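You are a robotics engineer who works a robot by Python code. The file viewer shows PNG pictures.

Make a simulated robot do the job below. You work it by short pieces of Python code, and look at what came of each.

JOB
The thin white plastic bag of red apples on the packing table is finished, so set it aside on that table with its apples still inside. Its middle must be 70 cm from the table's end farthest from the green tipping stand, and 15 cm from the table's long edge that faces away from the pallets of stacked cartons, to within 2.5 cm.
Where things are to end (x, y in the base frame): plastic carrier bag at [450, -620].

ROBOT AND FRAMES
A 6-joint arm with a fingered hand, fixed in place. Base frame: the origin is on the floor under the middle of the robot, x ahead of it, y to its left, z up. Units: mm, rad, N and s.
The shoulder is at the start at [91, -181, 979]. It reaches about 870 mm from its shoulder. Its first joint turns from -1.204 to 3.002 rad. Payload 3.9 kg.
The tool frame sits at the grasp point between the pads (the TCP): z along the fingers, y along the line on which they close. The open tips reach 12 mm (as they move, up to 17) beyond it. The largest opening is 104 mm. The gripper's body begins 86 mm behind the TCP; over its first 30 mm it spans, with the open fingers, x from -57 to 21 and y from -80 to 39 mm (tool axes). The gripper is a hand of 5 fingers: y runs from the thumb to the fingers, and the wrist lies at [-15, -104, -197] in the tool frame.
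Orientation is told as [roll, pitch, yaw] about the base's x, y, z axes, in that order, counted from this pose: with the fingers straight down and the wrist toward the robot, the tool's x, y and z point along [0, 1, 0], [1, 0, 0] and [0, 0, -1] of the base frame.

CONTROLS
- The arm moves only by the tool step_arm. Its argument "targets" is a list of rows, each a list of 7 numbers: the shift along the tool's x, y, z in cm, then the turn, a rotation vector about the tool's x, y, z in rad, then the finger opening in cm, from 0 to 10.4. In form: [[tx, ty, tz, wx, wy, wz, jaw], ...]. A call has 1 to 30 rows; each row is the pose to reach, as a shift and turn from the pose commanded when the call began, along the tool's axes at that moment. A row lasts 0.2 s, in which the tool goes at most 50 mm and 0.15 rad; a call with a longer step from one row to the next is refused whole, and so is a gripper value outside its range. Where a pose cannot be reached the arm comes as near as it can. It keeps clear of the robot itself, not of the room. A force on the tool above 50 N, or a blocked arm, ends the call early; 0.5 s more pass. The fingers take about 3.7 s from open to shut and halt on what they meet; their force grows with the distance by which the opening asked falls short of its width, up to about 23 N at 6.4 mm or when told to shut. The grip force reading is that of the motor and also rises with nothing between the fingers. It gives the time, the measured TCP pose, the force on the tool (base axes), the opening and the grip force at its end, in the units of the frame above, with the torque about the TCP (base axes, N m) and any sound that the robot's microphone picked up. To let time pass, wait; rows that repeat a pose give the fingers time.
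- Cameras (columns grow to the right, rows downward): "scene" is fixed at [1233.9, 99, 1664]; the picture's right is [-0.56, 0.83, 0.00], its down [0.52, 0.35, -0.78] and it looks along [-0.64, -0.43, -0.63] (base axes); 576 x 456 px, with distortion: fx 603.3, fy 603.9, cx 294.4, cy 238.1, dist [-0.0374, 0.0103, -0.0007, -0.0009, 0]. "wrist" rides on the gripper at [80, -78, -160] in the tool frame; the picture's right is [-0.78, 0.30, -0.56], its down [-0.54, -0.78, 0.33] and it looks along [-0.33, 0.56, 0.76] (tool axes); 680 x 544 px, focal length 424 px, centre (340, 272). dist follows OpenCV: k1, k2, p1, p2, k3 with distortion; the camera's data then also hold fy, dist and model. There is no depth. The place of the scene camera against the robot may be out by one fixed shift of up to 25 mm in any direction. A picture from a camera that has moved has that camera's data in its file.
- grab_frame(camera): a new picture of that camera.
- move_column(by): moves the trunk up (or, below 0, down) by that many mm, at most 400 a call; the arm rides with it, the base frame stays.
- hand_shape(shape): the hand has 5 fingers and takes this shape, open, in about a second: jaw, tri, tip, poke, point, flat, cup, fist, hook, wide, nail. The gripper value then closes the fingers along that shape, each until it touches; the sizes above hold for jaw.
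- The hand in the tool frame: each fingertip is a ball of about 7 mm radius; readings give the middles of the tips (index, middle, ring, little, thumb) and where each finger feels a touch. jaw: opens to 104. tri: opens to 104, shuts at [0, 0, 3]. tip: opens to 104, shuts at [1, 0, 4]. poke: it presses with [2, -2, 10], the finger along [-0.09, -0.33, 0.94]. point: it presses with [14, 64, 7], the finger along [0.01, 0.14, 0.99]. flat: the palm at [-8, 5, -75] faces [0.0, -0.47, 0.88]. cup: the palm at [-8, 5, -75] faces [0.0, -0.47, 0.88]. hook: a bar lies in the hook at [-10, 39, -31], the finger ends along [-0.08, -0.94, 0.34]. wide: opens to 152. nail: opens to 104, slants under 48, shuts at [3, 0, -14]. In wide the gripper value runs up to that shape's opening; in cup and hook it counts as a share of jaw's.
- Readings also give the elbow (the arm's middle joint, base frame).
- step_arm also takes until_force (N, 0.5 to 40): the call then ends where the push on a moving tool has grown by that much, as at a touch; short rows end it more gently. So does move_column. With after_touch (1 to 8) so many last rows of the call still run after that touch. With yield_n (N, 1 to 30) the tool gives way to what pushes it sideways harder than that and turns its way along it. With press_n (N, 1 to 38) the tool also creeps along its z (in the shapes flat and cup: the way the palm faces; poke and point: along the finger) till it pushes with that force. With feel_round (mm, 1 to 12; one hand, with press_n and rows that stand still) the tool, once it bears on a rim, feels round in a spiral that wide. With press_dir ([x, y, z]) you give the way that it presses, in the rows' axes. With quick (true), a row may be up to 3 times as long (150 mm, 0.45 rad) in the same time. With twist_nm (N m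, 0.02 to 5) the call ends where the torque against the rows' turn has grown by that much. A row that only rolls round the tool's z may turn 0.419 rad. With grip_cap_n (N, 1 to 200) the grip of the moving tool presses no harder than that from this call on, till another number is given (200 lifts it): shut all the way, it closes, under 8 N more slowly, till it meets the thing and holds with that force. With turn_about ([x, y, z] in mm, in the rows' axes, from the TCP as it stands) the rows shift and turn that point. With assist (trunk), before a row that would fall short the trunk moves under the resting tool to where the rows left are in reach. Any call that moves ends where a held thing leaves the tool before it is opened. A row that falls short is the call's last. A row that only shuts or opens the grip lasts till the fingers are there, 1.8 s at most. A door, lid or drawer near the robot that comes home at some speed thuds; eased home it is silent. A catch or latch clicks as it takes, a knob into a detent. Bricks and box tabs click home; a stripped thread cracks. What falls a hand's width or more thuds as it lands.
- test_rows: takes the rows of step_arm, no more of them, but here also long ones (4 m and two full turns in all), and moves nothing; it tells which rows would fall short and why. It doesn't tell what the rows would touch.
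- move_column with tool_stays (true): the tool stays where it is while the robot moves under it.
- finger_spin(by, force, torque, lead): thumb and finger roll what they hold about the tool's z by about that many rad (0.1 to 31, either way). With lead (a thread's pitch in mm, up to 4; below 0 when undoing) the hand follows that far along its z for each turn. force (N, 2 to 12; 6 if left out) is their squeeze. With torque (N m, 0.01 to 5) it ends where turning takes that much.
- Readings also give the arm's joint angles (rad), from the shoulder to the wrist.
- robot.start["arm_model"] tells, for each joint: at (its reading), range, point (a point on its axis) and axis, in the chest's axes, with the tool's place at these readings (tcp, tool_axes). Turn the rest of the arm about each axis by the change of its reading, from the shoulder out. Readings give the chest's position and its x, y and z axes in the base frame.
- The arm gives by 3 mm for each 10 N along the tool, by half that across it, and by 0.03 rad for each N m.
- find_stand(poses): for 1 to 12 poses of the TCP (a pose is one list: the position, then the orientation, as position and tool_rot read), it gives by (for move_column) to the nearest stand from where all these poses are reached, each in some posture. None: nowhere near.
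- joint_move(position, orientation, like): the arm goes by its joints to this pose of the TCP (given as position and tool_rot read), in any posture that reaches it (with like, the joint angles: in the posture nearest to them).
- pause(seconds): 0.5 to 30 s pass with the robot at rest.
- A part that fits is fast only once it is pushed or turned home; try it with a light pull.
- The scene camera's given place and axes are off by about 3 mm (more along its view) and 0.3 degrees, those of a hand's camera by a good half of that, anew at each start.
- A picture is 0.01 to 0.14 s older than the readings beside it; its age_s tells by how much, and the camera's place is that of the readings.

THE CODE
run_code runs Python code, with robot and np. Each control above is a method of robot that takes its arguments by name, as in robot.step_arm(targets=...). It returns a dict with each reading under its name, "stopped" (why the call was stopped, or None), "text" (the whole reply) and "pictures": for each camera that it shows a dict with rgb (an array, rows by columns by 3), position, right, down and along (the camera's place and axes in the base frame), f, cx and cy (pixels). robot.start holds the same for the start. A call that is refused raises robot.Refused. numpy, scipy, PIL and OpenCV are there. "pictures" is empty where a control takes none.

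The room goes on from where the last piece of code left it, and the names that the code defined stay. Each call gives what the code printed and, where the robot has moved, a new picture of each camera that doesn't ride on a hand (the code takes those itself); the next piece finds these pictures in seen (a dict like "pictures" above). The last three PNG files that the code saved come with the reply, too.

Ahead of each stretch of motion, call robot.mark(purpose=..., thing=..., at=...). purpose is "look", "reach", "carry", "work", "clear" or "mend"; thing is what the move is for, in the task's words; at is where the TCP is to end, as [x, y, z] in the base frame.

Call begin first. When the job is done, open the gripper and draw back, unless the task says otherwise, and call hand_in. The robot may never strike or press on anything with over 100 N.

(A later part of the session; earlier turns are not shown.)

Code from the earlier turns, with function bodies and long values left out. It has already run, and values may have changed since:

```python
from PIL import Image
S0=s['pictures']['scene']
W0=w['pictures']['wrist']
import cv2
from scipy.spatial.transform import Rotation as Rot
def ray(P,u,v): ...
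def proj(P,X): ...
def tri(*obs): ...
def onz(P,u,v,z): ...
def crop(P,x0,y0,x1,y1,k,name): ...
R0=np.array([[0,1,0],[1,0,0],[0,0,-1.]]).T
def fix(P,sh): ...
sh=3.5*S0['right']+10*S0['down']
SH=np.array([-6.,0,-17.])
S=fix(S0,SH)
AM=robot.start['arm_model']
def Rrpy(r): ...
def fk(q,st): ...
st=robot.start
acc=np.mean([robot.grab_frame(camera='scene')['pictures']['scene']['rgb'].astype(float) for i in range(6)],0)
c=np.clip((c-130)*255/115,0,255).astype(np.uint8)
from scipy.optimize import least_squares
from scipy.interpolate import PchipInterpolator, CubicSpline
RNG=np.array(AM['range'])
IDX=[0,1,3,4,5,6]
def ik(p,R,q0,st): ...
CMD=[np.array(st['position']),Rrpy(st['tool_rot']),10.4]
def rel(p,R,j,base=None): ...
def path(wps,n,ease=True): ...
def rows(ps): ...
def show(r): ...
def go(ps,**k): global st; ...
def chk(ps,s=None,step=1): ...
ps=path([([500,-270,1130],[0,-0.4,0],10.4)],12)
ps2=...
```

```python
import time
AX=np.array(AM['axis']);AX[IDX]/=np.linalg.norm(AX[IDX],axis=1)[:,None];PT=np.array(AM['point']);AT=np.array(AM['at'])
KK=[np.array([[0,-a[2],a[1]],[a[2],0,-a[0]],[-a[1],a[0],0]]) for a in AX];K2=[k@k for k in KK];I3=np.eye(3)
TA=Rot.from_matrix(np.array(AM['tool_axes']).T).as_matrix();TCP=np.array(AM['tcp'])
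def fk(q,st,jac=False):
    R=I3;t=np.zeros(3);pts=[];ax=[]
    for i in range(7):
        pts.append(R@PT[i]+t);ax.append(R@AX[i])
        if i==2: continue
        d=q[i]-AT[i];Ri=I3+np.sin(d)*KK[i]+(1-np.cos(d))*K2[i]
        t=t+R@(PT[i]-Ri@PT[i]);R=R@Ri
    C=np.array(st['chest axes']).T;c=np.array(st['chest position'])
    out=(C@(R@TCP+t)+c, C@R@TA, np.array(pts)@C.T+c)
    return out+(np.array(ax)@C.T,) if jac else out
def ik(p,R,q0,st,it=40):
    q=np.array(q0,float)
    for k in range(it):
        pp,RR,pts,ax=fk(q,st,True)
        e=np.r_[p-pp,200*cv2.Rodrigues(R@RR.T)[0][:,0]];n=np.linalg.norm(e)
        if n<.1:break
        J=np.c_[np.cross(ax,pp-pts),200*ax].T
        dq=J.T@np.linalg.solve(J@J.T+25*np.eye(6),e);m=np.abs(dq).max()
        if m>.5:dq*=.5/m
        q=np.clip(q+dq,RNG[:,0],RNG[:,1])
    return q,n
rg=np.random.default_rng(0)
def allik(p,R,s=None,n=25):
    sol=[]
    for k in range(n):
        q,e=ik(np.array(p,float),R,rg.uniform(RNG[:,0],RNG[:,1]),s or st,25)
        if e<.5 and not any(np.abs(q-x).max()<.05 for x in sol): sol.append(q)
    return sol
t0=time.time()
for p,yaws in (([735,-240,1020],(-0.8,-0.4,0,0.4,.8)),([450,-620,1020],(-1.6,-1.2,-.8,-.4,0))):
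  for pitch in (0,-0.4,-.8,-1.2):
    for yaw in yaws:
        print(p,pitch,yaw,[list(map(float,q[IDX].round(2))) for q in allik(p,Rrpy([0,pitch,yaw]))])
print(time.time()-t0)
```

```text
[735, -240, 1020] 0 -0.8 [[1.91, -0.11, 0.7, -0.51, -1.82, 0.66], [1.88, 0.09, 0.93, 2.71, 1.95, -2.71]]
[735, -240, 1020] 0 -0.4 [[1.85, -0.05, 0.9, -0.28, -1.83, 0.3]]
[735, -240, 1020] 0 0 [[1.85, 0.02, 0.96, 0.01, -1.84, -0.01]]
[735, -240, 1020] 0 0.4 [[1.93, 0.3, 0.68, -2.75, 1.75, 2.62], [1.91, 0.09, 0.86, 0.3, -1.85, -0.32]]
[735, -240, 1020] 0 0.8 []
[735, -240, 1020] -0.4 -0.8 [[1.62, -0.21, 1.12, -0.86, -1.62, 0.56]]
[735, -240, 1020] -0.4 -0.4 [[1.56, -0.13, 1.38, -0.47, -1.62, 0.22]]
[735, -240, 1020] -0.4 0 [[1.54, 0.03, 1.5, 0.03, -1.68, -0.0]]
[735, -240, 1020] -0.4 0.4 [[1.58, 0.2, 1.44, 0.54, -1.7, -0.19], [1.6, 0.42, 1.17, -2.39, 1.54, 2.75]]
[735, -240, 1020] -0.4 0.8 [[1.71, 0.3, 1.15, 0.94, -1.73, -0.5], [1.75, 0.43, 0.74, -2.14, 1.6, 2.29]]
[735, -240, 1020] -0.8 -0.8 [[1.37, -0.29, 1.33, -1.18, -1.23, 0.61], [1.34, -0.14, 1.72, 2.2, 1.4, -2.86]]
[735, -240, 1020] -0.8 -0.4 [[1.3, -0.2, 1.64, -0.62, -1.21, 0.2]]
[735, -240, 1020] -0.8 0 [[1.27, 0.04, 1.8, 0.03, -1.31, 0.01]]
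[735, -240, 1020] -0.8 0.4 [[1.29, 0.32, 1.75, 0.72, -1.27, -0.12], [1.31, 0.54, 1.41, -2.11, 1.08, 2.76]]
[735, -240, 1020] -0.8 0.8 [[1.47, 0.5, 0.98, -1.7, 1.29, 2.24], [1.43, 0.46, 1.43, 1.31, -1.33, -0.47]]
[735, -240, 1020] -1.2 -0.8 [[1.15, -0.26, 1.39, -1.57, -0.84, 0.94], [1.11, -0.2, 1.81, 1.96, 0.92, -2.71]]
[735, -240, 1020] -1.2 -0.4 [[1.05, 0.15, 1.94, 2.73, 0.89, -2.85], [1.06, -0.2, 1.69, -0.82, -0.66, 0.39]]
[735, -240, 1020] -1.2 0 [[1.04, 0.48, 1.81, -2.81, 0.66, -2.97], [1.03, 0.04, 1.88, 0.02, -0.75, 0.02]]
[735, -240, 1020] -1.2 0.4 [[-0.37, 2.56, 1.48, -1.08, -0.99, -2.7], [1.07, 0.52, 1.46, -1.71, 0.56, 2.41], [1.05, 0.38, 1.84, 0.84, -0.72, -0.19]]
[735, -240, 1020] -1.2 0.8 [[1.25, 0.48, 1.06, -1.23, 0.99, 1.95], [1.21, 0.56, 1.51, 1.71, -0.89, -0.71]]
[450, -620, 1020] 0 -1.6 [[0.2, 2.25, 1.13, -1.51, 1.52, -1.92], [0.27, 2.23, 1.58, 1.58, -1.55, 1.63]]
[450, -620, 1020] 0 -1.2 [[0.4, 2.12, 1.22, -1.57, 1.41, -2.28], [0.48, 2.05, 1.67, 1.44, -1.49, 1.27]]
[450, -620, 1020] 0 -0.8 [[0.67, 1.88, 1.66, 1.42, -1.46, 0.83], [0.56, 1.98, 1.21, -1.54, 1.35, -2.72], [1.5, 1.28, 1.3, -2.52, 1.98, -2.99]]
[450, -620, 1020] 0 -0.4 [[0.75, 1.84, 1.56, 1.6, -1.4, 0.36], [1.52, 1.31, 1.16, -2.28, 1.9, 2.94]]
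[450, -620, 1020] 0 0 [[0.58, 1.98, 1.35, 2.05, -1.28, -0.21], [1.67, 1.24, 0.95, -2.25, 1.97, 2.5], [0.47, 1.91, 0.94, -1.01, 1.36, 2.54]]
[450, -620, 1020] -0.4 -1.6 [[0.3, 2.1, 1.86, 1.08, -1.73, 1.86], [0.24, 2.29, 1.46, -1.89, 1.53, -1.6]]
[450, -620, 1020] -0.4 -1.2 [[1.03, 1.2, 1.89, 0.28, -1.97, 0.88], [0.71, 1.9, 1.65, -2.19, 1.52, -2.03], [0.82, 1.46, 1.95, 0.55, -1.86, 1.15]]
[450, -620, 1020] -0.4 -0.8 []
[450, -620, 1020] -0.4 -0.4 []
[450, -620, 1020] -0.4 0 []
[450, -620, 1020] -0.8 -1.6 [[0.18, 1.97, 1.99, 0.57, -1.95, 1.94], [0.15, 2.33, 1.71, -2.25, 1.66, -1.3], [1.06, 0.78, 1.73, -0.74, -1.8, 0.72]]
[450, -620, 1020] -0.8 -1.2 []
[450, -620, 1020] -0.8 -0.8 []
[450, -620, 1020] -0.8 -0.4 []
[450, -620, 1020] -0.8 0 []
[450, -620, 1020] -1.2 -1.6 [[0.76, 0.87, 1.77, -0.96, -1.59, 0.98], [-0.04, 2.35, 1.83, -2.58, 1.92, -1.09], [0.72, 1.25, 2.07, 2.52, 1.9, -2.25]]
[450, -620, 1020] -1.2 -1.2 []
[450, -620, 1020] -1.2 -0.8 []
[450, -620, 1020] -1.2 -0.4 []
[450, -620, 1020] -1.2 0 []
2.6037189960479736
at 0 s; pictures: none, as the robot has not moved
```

```python
def stz(dz): return {'chest axes':robot.start['chest axes'],'chest position':np.array(robot.start['chest position'])+[0,0,dz],'joint angles':st['joint angles']}
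def marg(q): return float(np.min(np.minimum(q-RNG[:,0],RNG[:,1]-q)[IDX]))
def smin(q,s):
    pp,RR,pts,ax=fk(q,s,True);return np.linalg.svd(np.c_[np.cross(ax,pp-pts),200*ax][IDX],compute_uv=False)[-1]
for dz in (-100,0,100,200,300):
  s=stz(dz);print('dz',dz)
  for p,yaws in (([735,-240,1060],(-1.2,-0.8,-0.4,0,0.4)),([450,-620,1060],(-2,-1.6,-1.2,-.8,-.4))):
    for pitch in (0,-0.3,-.6,-.9,-1.2):
      o=[]
      for yaw in yaws:
        so=allik(p,Rrpy([0,pitch,yaw]),s,16)
        o.append(f"{yaw}:"+','.join(f"q2={q[1]:.1f}/m{marg(q):.2f}/s{smin(q,s):.0f}" for q in so if q[5]<0))
      print('  ',p[0],pitch,' | '.join(o))
```

```text
dz -100
   735 0 -1.2: | -0.8: | -0.4: | 0: | 0.4:
   735 -0.3 -1.2: | -0.8:q2=-0.2/m0.25/s37 | -0.4:q2=-0.1/m0.31/s66 | 0:q2=0.0/m0.28/s68 | 0.4:q2=0.1/m0.28/s46
   735 -0.6 -1.2: | -0.8:q2=-0.2/m0.18/s77 | -0.4:q2=-0.1/m0.26/s101 | 0:q2=0.0/m0.40/s107 | 0.4:q2=0.2/m0.38/s88
   735 -0.9 -1.2:q2=-0.3/m0.14/s50 | -0.8:q2=-0.3/m0.14/s87 | -0.4:q2=-0.2/m0.22/s97 | 0:q2=0.0/m0.43/s102 | 0.4:q2=0.3/m0.66/s99
   735 -1.2 -1.2:q2=-0.3/m0.15/s63 | -0.8:q2=-0.3/m0.14/s73 | -0.4:q2=-0.2/m0.20/s72 | 0:q2=0.0/m0.44/s93 | 0.4:q2=0.3/m0.73/s80
   450 0 -2: | -1.6:q2=0.5/m0.04/s48,q2=2.5/m0.02/s49 | -1.2:q2=0.6/m0.01/s58,q2=2.5/m0.09/s52 | -0.8:q2=2.4/m0.14/s47 | -0.4:q2=2.4/m0.16/s38
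   450 -0.3 -2:q2=0.5/m0.09/s54 | -1.6:q2=0.5/m0.11/s79,q2=2.5/m0.08/s70 | -1.2:q2=2.3/m0.24/s66,q2=0.6/m0.06/s79 | -0.8:q2=2.2/m0.38/s56 | -0.4:q2=2.1/m0.42/s43
   450 -0.6 -2:q2=0.5/m0.22/s74 | -1.6:q2=0.6/m0.26/s92,q2=2.4/m0.17/s79 | -1.2:q2=2.1/m0.47/s63,q2=0.7/m0.17/s72 | -0.8:q2=1.7/m0.57/s32 | -0.4:
   450 -0.9 -2:q2=2.5/m0.06/s86,q2=0.5/m0.38/s84 | -1.6:q2=2.3/m0.20/s71,q2=0.6/m0.43/s92 | -1.2:q2=1.8/m0.38/s41,q2=0.9/m0.34/s47 | -0.8: | -0.4:
   450 -1.2 -2:q2=0.6/m0.54/s86 | -1.6:q2=2.1/m0.08/s58,q2=0.7/m0.61/s84 | -1.2: | -0.8: | -0.4:
dz 0
   735 0 -1.2: | -0.8:q2=-0.1/m0.22/s36 | -0.4:q2=-0.1/m0.20/s56 | 0:q2=0.0/m0.19/s55 | 0.4:q2=0.1/m0.21/s35
   735 -0.3 -1.2:q2=-0.2/m0.20/s34 | -0.8:q2=-0.2/m0.22/s78 | -0.4:q2=-0.1/m0.29/s98 | 0:q2=0.0/m0.24/s100 | 0.4:q2=0.2/m0.22/s83
   735 -0.6 -1.2:q2=-0.3/m0.14/s58 | -0.8:q2=-0.3/m0.15/s94 | -0.4:q2=-0.2/m0.24/s108 | 0:q2=0.0/m0.43/s103 | 0.4:q2=0.3/m0.44/s103
   735 -0.9 -1.2:q2=-0.3/m0.12/s68 | -0.8:q2=-0.3/m0.11/s87 | -0.4:q2=-0.2/m0.19/s89 | 0:q2=0.0/m0.44/s95 | 0.4:q2=0.3/m0.73/s90
   735 -1.2 -1.2:q2=-0.3/m0.14/s71 | -0.8:q2=-0.3/m0.13/s69 | -0.4:q2=-0.2/m0.19/s59 | 0:q2=0.0/m0.44/s88 | 0.4:q2=0.4/m0.69/s69
   450 0 -2:q2=2.4/m0.12/s62 | -1.6:q2=2.3/m0.24/s64 | -1.2:q2=2.2/m0.37/s58 | -0.8:q2=2.1/m0.48/s49 | -0.4:q2=2.1/m0.50/s41
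   450 -0.3 -2:q2=2.5/m0.11/s74 | -1.6:q2=2.2/m0.32/s70 | -1.2: | -0.8: | -0.4:
   450 -0.6 -2:q2=0.6/m0.12/s90,q2=2.4/m0.12/s82 | -1.6:q2=0.7/m0.13/s81,q2=2.1/m0.22/s63 | -1.2:q2=1.1/m0.11/s15,q2=1.5/m0.19/s14 | -0.8: | -0.4:
   450 -0.9 -2:q2=2.4/m0.00/s83,q2=0.6/m0.27/s93 | -1.6:q2=0.8/m0.31/s76,q2=2.0/m0.05/s52 | -1.2: | -0.8: | -0.4:
   450 -1.2 -2:q2=0.6/m0.41/s92 | -1.6:q2=0.8/m0.46/s67 | -1.2: | -0.8: | -0.4:
dz 100
   735 0 -1.2:q2=-0.1/m0.15/s44 | -0.8:q2=-0.1/m0.18/s73 | -0.4:q2=-0.1/m0.19/s85 | 0:q2=0.0/m0.17/s85 | 0.4:q2=0.1/m0.15/s71
   735 -0.3 -1.2:q2=-0.2/m0.18/s64 | -0.8:q2=-0.2/m0.20/s95 | -0.4:q2=-0.1/m0.28/s112 | 0:q2=0.0/m0.32/s107 | 0.4:q2=0.2/m0.29/s99
   735 -0.6 -1.2:q2=-0.3/m0.13/s72 | -0.8:q2=-0.3/m0.13/s98 | -0.4:q2=-0.2/m0.22/s100 | 0:q2=0.0/m0.44/s97 | 0.4:q2=0.3/m0.58/s97
   735 -0.9 -1.2:q2=-0.3/m0.11/s73 | -0.8:q2=-0.3/m0.10/s81 | -0.4:q2=-0.2/m0.18/s77 | 0:q2=0.0/m0.44/s92 | 0.4:q2=0.4/m0.69/s81
   735 -1.2 -1.2:q2=-0.3/m0.15/s71 | -0.8:q2=-0.2/m0.16/s67 | -0.4:q2=-0.2/m0.22/s40 | 0:q2=0.0/m0.44/s76 | 0.4:q2=0.4/m0.67/s55,q2=2.6/m0.00/s80
   450 0 -2:q2=2.3/m0.30/s63 | -1.6:q2=2.1/m0.42/s53 | -1.2:q2=1.7/m0.34/s27 | -0.8: | -0.4:
   450 -0.3 -2:q2=2.3/m0.26/s72 | -1.6:q2=2.0/m0.26/s49 | -1.2: | -0.8: | -0.4:
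   450 -0.6 -2:q2=2.3/m0.18/s77,q2=0.6/m0.04/s92 | -1.6:q2=1.9/m0.12/s44,q2=0.8/m0.06/s57 | -1.2: | -0.8: | -0.4:
   450 -0.9 -2:q2=2.4/m0.01/s78,q2=0.6/m0.18/s95 | -1.6:q2=0.8/m0.23/s61 | -1.2: | -0.8: | -0.4:
   450 -1.2 -2:q2=0.6/m0.30/s94 | -1.6:q2=0.9/m0.38/s66 | -1.2: | -0.8: | -0.4:
dz 200
   735 0 -1.2:q2=-0.2/m0.20/s64 | -0.8:q2=-0.1/m0.27/s87 | -0.4:q2=-0.1/m0.29/s99 | 0:q2=0.0/m0.27/s98 | 0.4:q2=0.1/m0.24/s86
   735 -0.3 -1.2:q2=-0.2/m0.17/s74 | -0.8:q2=-0.2/m0.19/s101 | -0.4:q2=-0.1/m0.28/s108 | 0:q2=0.0/m0.43/s104 | 0.4:q2=0.2/m0.44/s104
   735 -0.6 -1.2:q2=-0.3/m0.13/s75 | -0.8:q2=-0.3/m0.13/s92 | -0.4:q2=-0.2/m0.22/s90 | 0:q2=0.0/m0.44/s96 | 0.4:q2=0.3/m0.70/s92
   735 -0.9 -1.2:q2=-0.3/m0.13/s71 | -0.8:q2=-0.3/m0.13/s74 | -0.4:q2=-0.2/m0.20/s60 | 0:q2=0.0/m0.44/s86 | 0.4:q2=0.4/m0.71/s71
   735 -1.2 -1.2:q2=-0.2/m0.17/s63 | -0.8:q2=-0.2/m0.21/s69 | -0.4:q2=-0.1/m0.33/s31 | 0:q2=0.0/m0.44/s46 | 0.4:q2=0.4/m0.73/s37
   450 0 -2:q2=2.1/m0.46/s55 | -1.6:q2=1.7/m0.33/s28 | -1.2: | -0.8: | -0.4:
   450 -0.3 -2:q2=2.2/m0.36/s65 | -1.6:q2=1.7/m0.23/s31 | -1.2: | -0.8: | -0.4:
   450 -0.6 -2:q2=0.6/m0.01/s89,q2=2.3/m0.26/s73 | -1.6:q2=0.9/m0.09/s48,q2=1.8/m0.15/s39 | -1.2: | -0.8: | -0.4:
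   450 -0.9 -2:q2=0.6/m0.15/s95 | -1.6:q2=0.8/m0.27/s67,q2=1.9/m0.03/s46 | -1.2: | -0.8: | -0.4:
   450 -1.2 -2:q2=0.6/m0.25/s92 | -1.6:q2=0.8/m0.40/s82 | -1.2: | -0.8: | -0.4:
dz 300
   735 0 -1.2:q2=-0.2/m0.25/s68 | -0.8:q2=-0.1/m0.28/s91 | -0.4:q2=-0.1/m0.34/s103 | 0:q2=0.0/m0.43/s104 | 0.4:q2=0.1/m0.40/s92
   735 -0.3 -1.2:q2=-0.2/m0.18/s73 | -0.8:q2=-0.2/m0.20/s97 | -0.4:q2=-0.1/m0.28/s101 | 0:q2=0.0/m0.43/s104 | 0.4:q2=0.2/m0.60/s103
   735 -0.6 -1.2:q2=-0.3/m0.14/s69 | -0.8:q2=-0.2/m0.15/s82 | -0.4:q2=-0.2/m0.24/s76 | 0:q2=0.0/m0.44/s92 | 0.4:q2=0.3/m0.68/s84
   735 -0.9 -1.2:q2=-0.2/m0.15/s59 | -0.8:q2=-0.2/m0.18/s70 | -0.4:q2=-0.1/m0.27/s40 | 0:q2=0.0/m0.44/s65 | 0.4:q2=0.3/m0.74/s56
   735 -1.2 -1.2:q2=-0.2/m0.20/s40 | -0.8:q2=-0.1/m0.26/s72 | -0.4:q2=0.0/m0.43/s42 | 0:q2=0.0/m0.43/s5 | 0.4:q2=0.4/m0.83/s24
   450 0 -2:q2=2.1/m0.51/s51 | -1.6:q2=1.6/m0.44/s19,q2=1.2/m0.14/s17 | -1.2: | -0.8: | -0.4:
   450 -0.3 -2:q2=2.2/m0.35/s64 | -1.6:q2=1.0/m0.10/s36,q2=1.8/m0.42/s36 | -1.2: | -0.8: | -0.4:
   450 -0.6 -2:q2=2.4/m0.20/s74,q2=0.6/m0.07/s88 | -1.6:q2=2.0/m0.32/s51,q2=0.8/m0.22/s62 | -1.2: | -0.8: | -0.4:
   450 -0.9 -2:q2=0.5/m0.18/s91 | -1.6:q2=0.7/m0.38/s85,q2=2.1/m0.16/s61 | -1.2:q2=1.2/m0.49/s16,q2=1.5/m0.39/s14 | -0.8: | -0.4:
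   450 -1.2 -2:q2=0.5/m0.24/s82 | -1.6: | -1.2:q2=1.9/m0.05/s46,q2=0.9/m0.63/s67 | -0.8: | -0.4:
at 0 s; pictures: none, as the robot has not moved
```

```python
CW={k:R0.T@np.array(W0[k]) for k in('right','down','along')};CWp=R0.T@(W0['position']-np.array(robot.start['position']))
def wcam(p,R): return dict(position=np.array(p)+R@CWp,f=424.2,cx=340.,cy=272.,**{k:R@v for k,v in CW.items()})
q0=np.array(st['joint angles'])
for p,rpy in [([560,-170,1130],[0,-0.7,-0.3]),([560,-170,1130],[0,-0.8,-0.15]),([570,-140,1130],[0,-0.7,-0.5])]:
    R=Rrpy(rpy);so=[q for q in allik(p,R) if q[5]<0];print(p,rpy,[q.round(2) for q in so])
    print(proj(wcam(p,R),[[735,-240,1050],[735,-240,900],[725,-235,740],[690,-180,1000],[800,-300,1000]]).round().tolist())
    for q1 in so[:1]:
        for s in np.linspace(0,1,7):
            pp,RR,pts=fk(q0+(q1-q0)*s,st);print('   ',pp.round(),'elb',pts[3].round(),'wr',pts[5].round())
print(tri((S,314/2,558/2),(W0,1045/2,0)), onz(S,314/2,558/2,1087))
```

```text
[560, -170, 1130] [0, -0.7, -0.3] []
[[267.0, 305.0], [179.0, 417.0], [94.0, 528.0], [180.0, 360.0], [271.0, 323.0]]
[560, -170, 1130] [0, -0.8, -0.15] []
[[281.0, 342.0], [190.0, 462.0], [95.0, 588.0], [191.0, 391.0], [287.0, 368.0]]
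[570, -140, 1130] [0, -0.7, -0.5] []
[[261.0, 299.0], [174.0, 411.0], [92.0, 522.0], [187.0, 366.0], [255.0, 308.0]]
(array([ 811.1, -436.5, 1071.4]), [24.5, 24.5]) [ 834.4 -390.4 1087. ]
at 0 s; pictures: none, as the robot has not moved
```

```python
QD=np.array([1.5,0,0,1.7,-0.3,-1.5,0.2]);res=[]
import itertools
for x,y,z,pi_,ya in itertools.product((540,570,600,630),(-240,-190,-140),(1060,1110,1160),(-0.6,-0.8,-1.0,-1.2),(-0.8,-0.6,-0.4,-0.2,0)):
    R=Rrpy([0,pi_,ya]);p=np.array([x,y,z.__float__()])
    q,e=ik(p,R,QD,st,15)
    if e<.5 and marg(q)>0.08:
        uv=proj(wcam(p,R),[[735,-240,1050],[735,-240,900]])
        res.append((x,y,z,pi_,ya,round(marg(q),2),q[IDX].round(2).tolist(),uv.round().tolist()))
print(len(res))
for r in res:
    if r[3]>-1.1 or r[0]<560: print(r)
```

```text
[[337.0, 293.0], [237.0, 423.0]])
(570, -190, 1060, -1.0, 0, 0.09, [1.17, -0.31, 2.42, -0.22, -1.6, -0.23], [[315.0, 325.0], [215.0, 476.0]])
(570, -190, 1110, -1.0, 0, 0.13, [1.35, -0.27, 2.34, -0.22, -1.71, -0.19], [[282.0, 375.0], [181.0, 528.0]])
(570, -190, 1160, -1.0, 0, 0.17, [1.52, -0.23, 2.24, -0.22, -1.78, -0.15], [[249.0, 425.0], [146.0, 581.0]])
(600, -240, 1060, -0.6, -0.4, 0.14, [1.44, -0.26, 1.98, -0.66, -1.81, -0.08], [[252.0, 206.0], [145.0, 352.0]])
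(600, -240, 1060, -0.6, -0.2, 0.08, [1.44, -0.13, 2.06, -0.34, -1.93, -0.07], [[283.0, 224.0], [177.0, 361.0]])
(600, -240, 1060, -0.8, -0.2, 0.23, [1.31, -0.17, 2.19, -0.36, -1.71, -0.1], [[262.0, 253.0], [150.0, 409.0]])
(600, -240, 1060, -0.8, 0, 0.23, [1.28, 0.07, 2.26, 0.06, -1.78, 0.04], [[292.0, 272.0], [182.0, 421.0]])
(600, -240, 1060, -1.0, -0.2, 0.19, [1.16, -0.21, 2.28, -0.34, -1.45, -0.13], [[241.0, 284.0], [121.0, 463.0]])
(600, -240, 1060, -1.0, 0, 0.17, [1.12, 0.08, 2.34, 0.05, -1.5, 0.05], [[272.0, 302.0], [156.0, 475.0]])
(600, -240, 1110, -0.6, -0.6, 0.09, [1.59, -0.31, 1.77, -0.9, -1.77, 0.01], [[177.0, 249.0], [80.0, 390.0]])
(600, -240, 1110, -0.6, -0.4, 0.14, [1.6, -0.23, 1.87, -0.64, -1.87, -0.07], [[212.0, 260.0], [115.0, 392.0]])
(600, -240, 1110, -0.8, -0.4, 0.1, [1.47, -0.3, 2.01, -0.69, -1.65, -0.12], [[190.0, 293.0], [79.0, 450.0]])
(600, -240, 1110, -0.8, -0.2, 0.22, [1.47, -0.15, 2.1, -0.35, -1.79, -0.1], [[223.0, 307.0], [115.0, 456.0]])
(600, -240, 1110, -0.8, 0, 0.15, [1.45, 0.06, 2.17, 0.06, -1.85, 0.03], [[254.0, 324.0], [148.0, 467.0]])
(600, -240, 1110, -1.0, -0.2, 0.22, [1.33, -0.19, 2.21, -0.35, -1.55, -0.12], [[202.0, 342.0], [79.0, 525.0]])
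(600, -240, 1110, -1.0, 0, 0.24, [1.3, 0.07, 2.27, 0.05, -1.61, 0.04], [[234.0, 359.0], [117.0, 535.0]])
(600, -240, 1160, -0.6, -0.8, 0.08, [1.74, -0.32, 1.52, -1.08, -1.77, 0.15], [[103.0, 298.0], [14.0, 435.0]])
(600, -240, 1160, -0.6, -0.6, 0.12, [1.74, -0.28, 1.64, -0.87, -1.82, 0.03], [[141.0, 301.0], [53.0, 428.0]])
(600, -240, 1160, -0.6, -0.4, 0.1, [1.75, -0.2, 1.75, -0.62, -1.91, -0.05], [[177.0, 308.0], [89.0, 428.0]])
(600, -240, 1160, -0.8, -0.4, 0.14, [1.62, -0.26, 1.9, -0.67, -1.71, -0.1], [[152.0, 348.0], [45.0, 499.0]])
(600, -240, 1160, -0.8, -0.2, 0.17, [1.63, -0.13, 1.99, -0.34, -1.83, -0.08], [[186.0, 359.0], [82.0, 502.0]])
(600, -240, 1160, -0.8, 0, 0.11, [1.61, 0.05, 2.05, 0.05, -1.9, 0.02], [[217.0, 373.0], [115.0, 511.0]])
(600, -240, 1160, -1.0, -0.2, 0.24, [1.5, -0.16, 2.11, -0.34, -1.62, -0.11], [[162.0, 402.0], [36.0, 588.0]])
(600, -240, 1160, -1.0, 0, 0.32, [1.47, 0.06, 2.18, 0.05, -1.69, 0.03], [[196.0, 416.0], [76.0, 596.0]])
(600, -190, 1060, -0.8, 0, 0.17, [1.31, -0.23, 2.23, -0.21, -1.76, -0.14], [[344.0, 306.0], [236.0, 446.0]])
(600, -190, 1060, -1.0, 0, 0.14, [1.17, -0.27, 2.32, -0.19, -1.51, -0.18], [[324.0, 335.0], [216.0, 500.0]])
(600, -190, 1110, -0.6, -0.2, 0.09, [1.6, -0.31, 1.92, -0.53, -1.92, -0.12], [[298.0, 301.0], [201.0, 414.0]])
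(600, -190, 1110, -0.8, 0, 0.17, [1.48, -0.2, 2.14, -0.2, -1.84, -0.11], [[306.0, 355.0], [202.0, 489.0]])
(600, -190, 1110, -1.0, 0, 0.16, [1.34, -0.24, 2.25, -0.19, -1.61, -0.15], [[289.0, 389.0], [179.0, 556.0]])
(600, -190, 1160, -0.8, 0, 0.12, [1.63, -0.17, 2.02, -0.18, -1.88, -0.08], [[270.0, 401.0], [170.0, 531.0]])
(600, -190, 1160, -1.0, 0, 0.19, [1.5, -0.21, 2.15, -0.19, -1.68, -0.11], [[253.0, 444.0], [141.0, 614.0]])
(630, -240, 1060, -0.6, -0.6, 0.09, [1.45, -0.32, 1.77, -0.88, -1.65, 0.09], [[235.0, 220.0], [118.0, 381.0]])
(630, -240, 1060, -0.6, -0.4, 0.17, [1.45, -0.24, 1.88, -0.62, -1.74, -0.01], [[262.0, 231.0], [147.0, 383.0]])
(630, -240, 1060, -0.6, -0.2, 0.17, [1.44, -0.11, 1.97, -0.31, -1.84, -0.03], [[289.0, 245.0], [174.0, 389.0]])
(630, -240, 1060, -0.6, 0, 0.11, [1.43, 0.05, 2.03, 0.05, -1.89, 0.02], [[314.0, 261.0], [198.0, 399.0]])
(630, -240, 1060, -0.8, -0.4, 0.1, [1.31, -0.3, 2.0, -0.67, -1.5, -0.05], [[245.0, 256.0], [119.0, 431.0]])
(630, -240, 1060, -0.8, -0.2, 0.25, [1.31, -0.15, 2.09, -0.33, -1.62, -0.06], [[271.0, 270.0], [148.0, 437.0]])
(630, -240, 1060, -0.8, 0, 0.32, [1.29, 0.06, 2.16, 0.05, -1.68, 0.03], [[296.0, 285.0], [175.0, 447.0]])
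(630, -240, 1060, -1.0, -0.2, 0.22, [1.17, -0.18, 2.18, -0.33, -1.36, -0.08], [[253.0, 296.0], [121.0, 492.0]])
(630, -240, 1060, -1.0, 0, 0.27, [1.14, 0.06, 2.24, 0.04, -1.42, 0.04], [[279.0, 311.0], [152.0, 502.0]])
(630, -240, 1110, -0.6, -0.6, 0.12, [1.6, -0.29, 1.67, -0.86, -1.72, 0.09], [[191.0, 280.0], [86.0, 423.0]])
(630, -240, 1110, -0.6, -0.4, 0.19, [1.6, -0.21, 1.78, -0.61, -1.8, -0.0], [[219.0, 287.0], [115.0, 423.0]])
(630, -240, 1110, -0.6, -0.2, 0.12, [1.6, -0.1, 1.86, -0.31, -1.89, -0.03], [[246.0, 298.0], [142.0, 428.0]])
(630, -240, 1110, -0.8, -0.4, 0.13, [1.47, -0.27, 1.91, -0.65, -1.58, -0.05], [[201.0, 317.0], [80.0, 485.0]])
(630, -240, 1110, -0.8, -0.2, 0.27, [1.47, -0.13, 2.0, -0.33, -1.7, -0.06], [[228.0, 328.0], [111.0, 488.0]])
(630, -240, 1110, -0.8, 0, 0.25, [1.45, 0.05, 2.07, 0.05, -1.76, 0.02], [[254.0, 342.0], [138.0, 496.0]])
(630, -240, 1110, -1.0, -0.4, 0.08, [1.33, -0.32, 2.01, -0.67, -1.32, -0.07], [[182.0, 349.0], [40.0, 558.0]])
(630, -240, 1110, -1.0, -0.2, 0.24, [1.33, -0.16, 2.11, -0.33, -1.46, -0.08], [[210.0, 360.0], [76.0, 561.0]])
(630, -240, 1110, -1.0, 0, 0.34, [1.31, 0.06, 2.17, 0.05, -1.52, 0.03], [[237.0, 374.0], [108.0, 568.0]])
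(630, -240, 1160, -0.6, -0.8, 0.11, [1.76, -0.29, 1.41, -1.04, -1.72, 0.24], [[122.0, 333.0], [27.0, 469.0]])
(630, -240, 1160, -0.6, -0.6, 0.15, [1.75, -0.26, 1.54, -0.83, -1.76, 0.1], [[152.0, 333.0], [58.0, 462.0]])
(630, -240, 1160, -0.6, -0.4, 0.18, [1.75, -0.19, 1.65, -0.58, -1.83, 0.01], [[181.0, 337.0], [87.0, 460.0]])
(630, -240, 1160, -0.6, -0.2, 0.1, [1.74, -0.09, 1.73, -0.29, -1.91, -0.02], [[208.0, 346.0], [114.0, 463.0]])
(630, -240, 1160, -0.8, -0.6, 0.08, [1.62, -0.32, 1.69, -0.91, -1.54, 0.06], [[128.0, 371.0], [9.0, 540.0]])
(630, -240, 1160, -0.8, -0.4, 0.16, [1.62, -0.24, 1.8, -0.64, -1.64, -0.03], [[159.0, 376.0], [44.0, 536.0]])
(630, -240, 1160, -0.8, -0.2, 0.27, [1.62, -0.12, 1.89, -0.32, -1.74, -0.05], [[187.0, 384.0], [75.0, 537.0]])
(630, -240, 1160, -0.8, 0, 0.21, [1.61, 0.04, 1.95, 0.04, -1.8, 0.02], [[214.0, 395.0], [103.0, 544.0]])
(630, -240, 1160, -1.0, -0.4, 0.11, [1.49, -0.29, 1.92, -0.66, -1.4, -0.07], [[136.0, 417.0], [-9.0, 632.0]])
(630, -240, 1160, -1.0, -0.2, 0.26, [1.49, -0.14, 2.02, -0.33, -1.53, -0.07], [[166.0, 426.0], [29.0, 630.0]])
(630, -240, 1160, -1.0, 0, 0.42, [1.47, 0.05, 2.08, 0.04, -1.59, 0.02], [[195.0, 437.0], [63.0, 636.0]])
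(630, -190, 1060, -0.6, -0.2, 0.09, [1.45, -0.31, 1.93, -0.51, -1.78, -0.09], [[345.0, 278.0], [231.0, 407.0]])
(630, -190, 1060, -0.6, 0, 0.13, [1.44, -0.17, 2.0, -0.18, -1.88, -0.07], [[370.0, 299.0], [252.0, 425.0]])
(630, -190, 1060, -0.8, 0, 0.2, [1.31, -0.2, 2.13, -0.18, -1.67, -0.11], [[352.0, 322.0], [234.0, 473.0]])
(630, -190, 1060, -1.0, 0, 0.17, [1.17, -0.23, 2.22, -0.16, -1.42, -0.14], [[336.0, 346.0], [218.0, 527.0]])
(630, -190, 1110, -0.6, -0.2, 0.12, [1.6, -0.28, 1.83, -0.49, -1.84, -0.06], [[303.0, 325.0], [199.0, 442.0]])
(630, -190, 1110, -0.6, 0, 0.08, [1.59, -0.15, 1.9, -0.16, -1.93, -0.05], [[327.0, 345.0], [220.0, 460.0]])
(630, -190, 1110, -0.8, 0, 0.22, [1.47, -0.18, 2.04, -0.17, -1.74, -0.08], [[311.0, 374.0], [198.0, 519.0]])
(630, -190, 1110, -1.0, 0, 0.19, [1.33, -0.21, 2.15, -0.17, -1.51, -0.11], [[297.0, 405.0], [177.0, 590.0]])
(630, -190, 1160, -0.6, -0.2, 0.13, [1.74, -0.24, 1.71, -0.45, -1.88, -0.03], [[265.0, 368.0], [170.0, 475.0]])
(630, -190, 1160, -0.8, -0.2, 0.1, [1.62, -0.3, 1.86, -0.5, -1.69, -0.09], [[247.0, 406.0], [140.0, 546.0]])
(630, -190, 1160, -0.8, 0, 0.22, [1.62, -0.16, 1.93, -0.16, -1.79, -0.06], [[272.0, 424.0], [163.0, 564.0]])
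(630, -190, 1160, -1.0, 0, 0.22, [1.49, -0.18, 2.06, -0.16, -1.58, -0.09], [[258.0, 466.0], [135.0, 654.0]])
(630, -140, 1160, -0.6, 0, 0.1, [1.74, -0.29, 1.74, -0.31, -1.91, -0.05], [[337.0, 414.0], [237.0, 511.0]])
at 0 s; pictures: none, as the robot has not moved
```

```python
pL=np.array([580,-205,1110.]);rL=[0,-0.85,0.0]
qL,e=ik(pL,Rrpy(rL),QD,st);print(qL.round(2),e,marg(qL))
for s in np.linspace(0,1,11):
    pp,RR,pts=fk(q0+(qL-q0)*s,st);print('   ',pp.round(),'elb',pts[3].round(),'wr',pts[5].round())
print(robot.test_rows(targets=[rel(pL,Rrpy(rL),10.4)])['text'])
```

```text
[ 1.45 -0.14  0.    2.24 -0.14 -1.87 -0.09] 0.008084701738366751 0.14207391234963573
    [ 256. -357. 1097.] elb [ -60. -461. 1078.] wr [ 151. -371. 1294.]
    [ 309. -378. 1102.] elb [   2. -494. 1051.] wr [ 183. -386. 1287.]
    [ 363. -386. 1110.] elb [  69. -511. 1022.] wr [ 215. -393. 1277.]
    [ 416. -384. 1118.] elb [ 138. -511.  991.] wr [ 246. -393. 1264.]
    [ 463. -373. 1127.] elb [ 206. -494.  960.] wr [ 277. -386. 1249.]
    [ 504. -355. 1134.] elb [ 267. -461.  932.] wr [ 304. -372. 1233.]
    [ 537. -331. 1139.] elb [ 320. -413.  907.] wr [ 328. -352. 1216.]
    [ 561. -305. 1139.] elb [ 362. -353.  887.] wr [ 347. -326. 1200.]
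    [ 576. -274. 1135.] elb [ 390. -284.  873.] wr [ 359. -294. 1184.]
    [ 583. -241. 1125.] elb [ 403. -210.  866.] wr [ 365. -258. 1171.]
    [ 580. -205. 1110.] elb [ 400. -135.  866.] wr [ 363. -220. 1162.]
every row is in reach
fingertips at the last pose, as now bent (base frame): [[619.0, -197.0, 1154.0], [621.0, -214.0, 1154.0], [618.0, -231.0, 1156.0], [602.0, -246.0, 1167.0], [541.0, -203.0, 1066.0]]
at 0 s; pictures: scene
```

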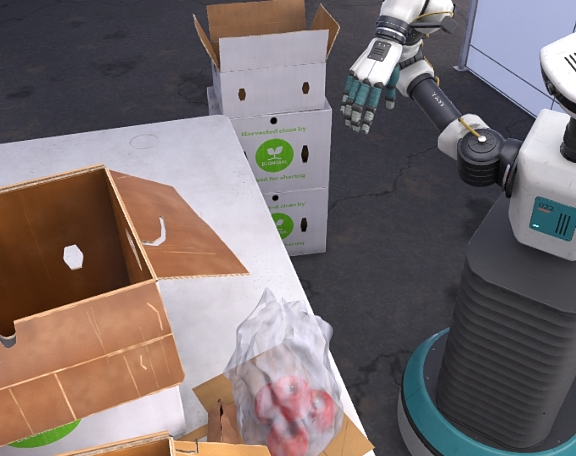

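```python
robot.mark(purpose='reach',thing='plastic bag of red apples',at=pL.tolist())
st=robot.joint_move(position=pL.tolist(),orientation=rL,like=qL.tolist());show(st)
CMD[:]=[pL,Rrpy(rL),10.4]
W1=robot.grab_frame(camera='wrist')['pictures']['wrist']
Image.fromarray(W1['rgb']).resize((1360,1088),Image.LANCZOS).save('w1.png')
```

```text
{'stopped': None, 'time': 4.6, 'position': [579.9, -205.4, 1110.2], 'tool_rot': [-0.001, -0.851, 0.001], 'ft_force': [0.1, 0.6, 0.3], 'wrist_torque': [-0.01, 0.0, 0.05], 'gripper_width': 104.0, 'finger_force': 0.0, 'shape': 'jaw', 'fingertips': [[6.2, 57.5, 2.3], [-10.9, 59.4, 3.9], [-27.9, 58.6, 0.1], [-43.1, 57.6, -18.8], [0.0, -58.7, 2.4]], 'joint angles': [0.389, 2.559, 0.0, 2.299, 0.14, -0.613, 2.445], 'elbow': [103.1, -365.1, 1257.2], 'trunk travel left (down, up)': [-107.0, 350.0], 'chest position': [55.4, -2.7, 989.9]}
at 5 s; pictures: scene, w1.png
```

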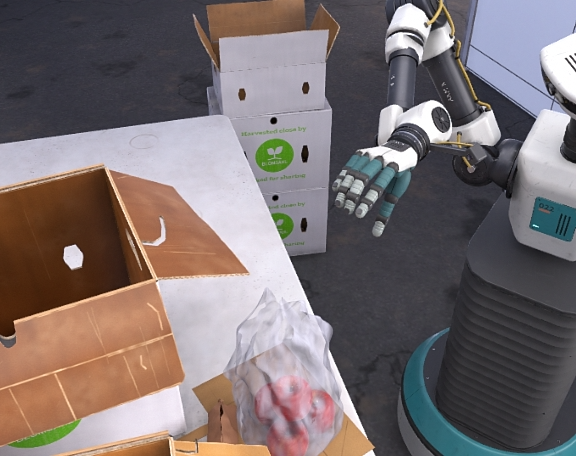

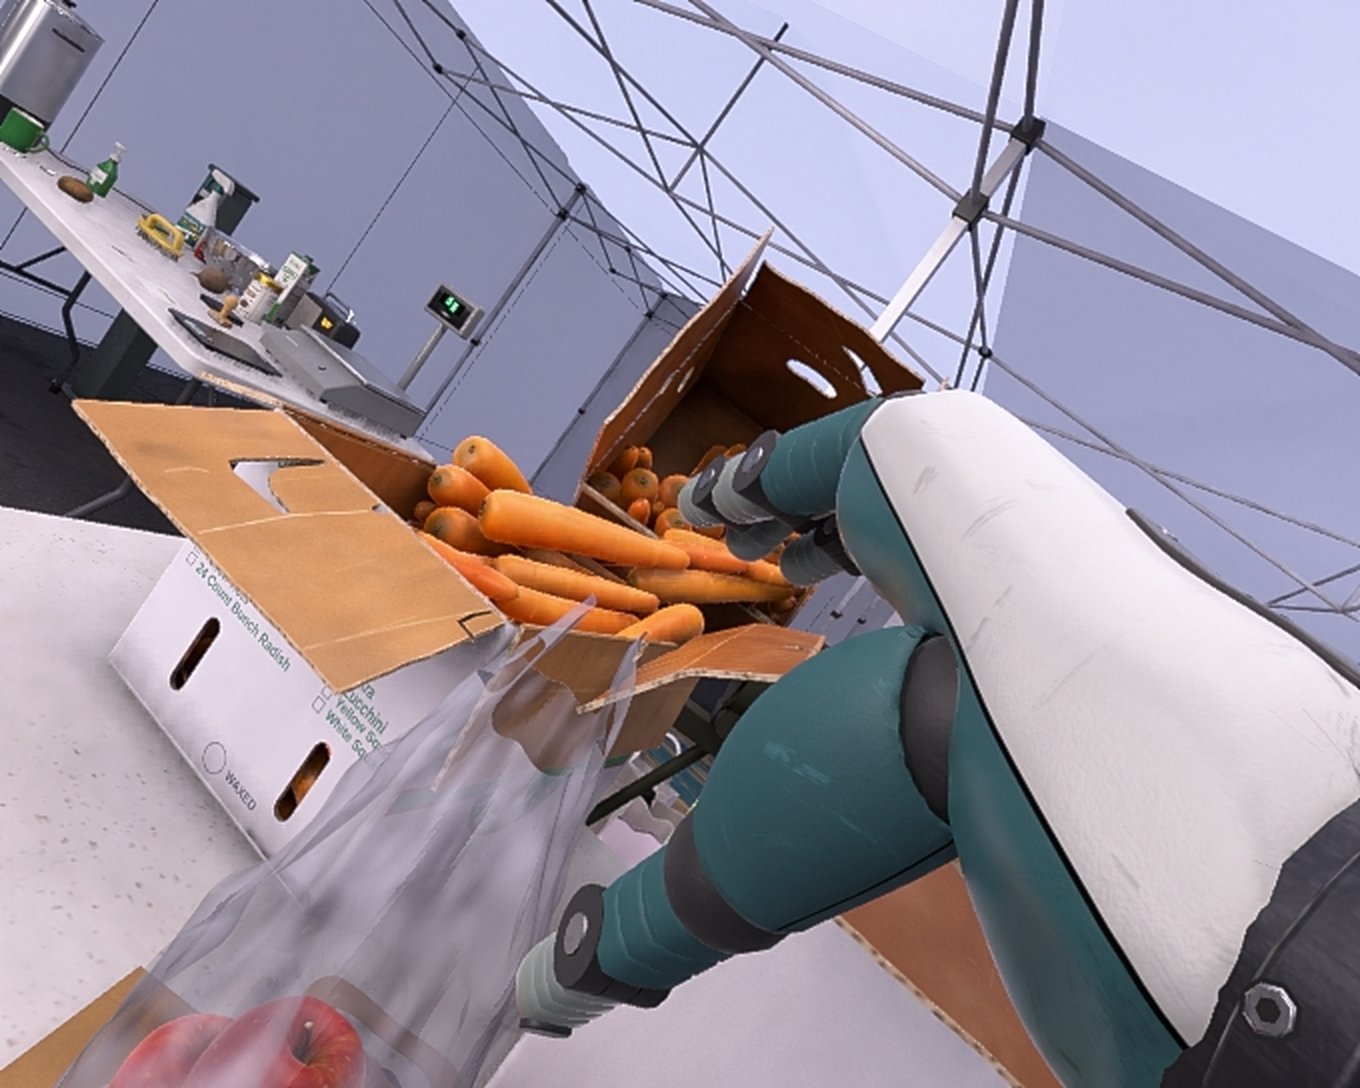

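```python
print(st['text'])
def avg(cam,n=5):
    Ps=[robot.grab_frame(camera=cam)['pictures'][cam] for i in range(n)];P=dict(Ps[-1]);P['rgb']=np.mean([p['rgb'] for p in Ps],0).round().astype(np.uint8);return P
W1=avg('wrist');S1=fix(avg('scene'),SH)
crop(W1,190,280,350,440,7,'a.png')
crop(W1,20,270,350,544,4,'b.png')
c=S1['rgb'][275:400,210:350].astype(float); c=np.clip((c-110)*255/135,0,255).astype(np.uint8)
im=np.array(Image.fromarray(c).resize((140*8,125*8),Image.BICUBIC))
for (u,v),col in zip([(593,596),(645,636),(510,625),(480,672),(545,772),(495,720)],[(255,0,0),(0,160,0),(0,0,255),(255,128,0),(200,0,200),(0,200,200)]):
    o,r=ray(W1,u/2,v/2)
    for x in range(680,900,20):
        X=o+r*(x-o[0])/r[0];uv=(proj(S1,X)[0]-[210,275]+.5)*8
        cv2.circle(im,tuple(uv.astype(int).tolist()),3,col,-1);cv2.putText(im,f"{x}",tuple((uv+4).astype(int).tolist()),0,.4,col)
    print((u,v),[(o+r*(x-o[0])/r[0]).round() for x in (740,780,820)])
Image.fromarray(im).save('c.png')
```

```text
time: 4.6
position: [579.9, -205.4, 1110.2]
tool_rot: [-0.001, -0.851, 0.001]
ft_force: [0.1, 0.6, 0.3]
wrist_torque: [-0.01, 0.0, 0.05]
gripper_width: 104.0
finger_force: 0.0
shape: jaw
fingertips: [[6.2, 57.5, 2.3], [-10.9, 59.4, 3.9], [-27.9, 58.6, 0.1], [-43.1, 57.6, -18.8], [0.0, -58.7, 2.4]]
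joint angles: [0.389, 2.559, 0.0, 2.299, 0.14, -0.613, 2.445]
elbow: [103.1, -365.1, 1257.2]
trunk travel left (down, up): [-107.0, 350.0]
chest position: [55.4, -2.7, 989.9]
chest axes: [[0.9494, 0.0009, -0.314], [0.0, 1.0, 0.0027], [0.314, -0.0026, 0.9494]]
(593, 596) [array([ 740., -226., 1089.]), array([ 780., -239., 1080.]), array([ 820., -251., 1072.])]
(645, 636) [array([ 740., -256., 1086.]), array([ 780., -271., 1077.]), array([ 820., -287., 1069.])]
(510, 625) [array([ 740., -205., 1060.]), array([ 780., -215., 1048.]), array([ 820., -224., 1037.])]
(480, 672) [array([ 740., -206., 1037.]), array([ 780., -216., 1022.]), array([ 820., -226., 1007.])]
(545, 772) [array([ 740., -256., 1012.]), array([ 780., -271.,  994.]), array([ 820., -287.,  977.])]
(495, 720) [array([ 740., -224., 1022.]), array([ 780., -236., 1005.]), array([ 820., -247.,  989.])]
at 5 s; pictures: a.png, b.png, c.png
```

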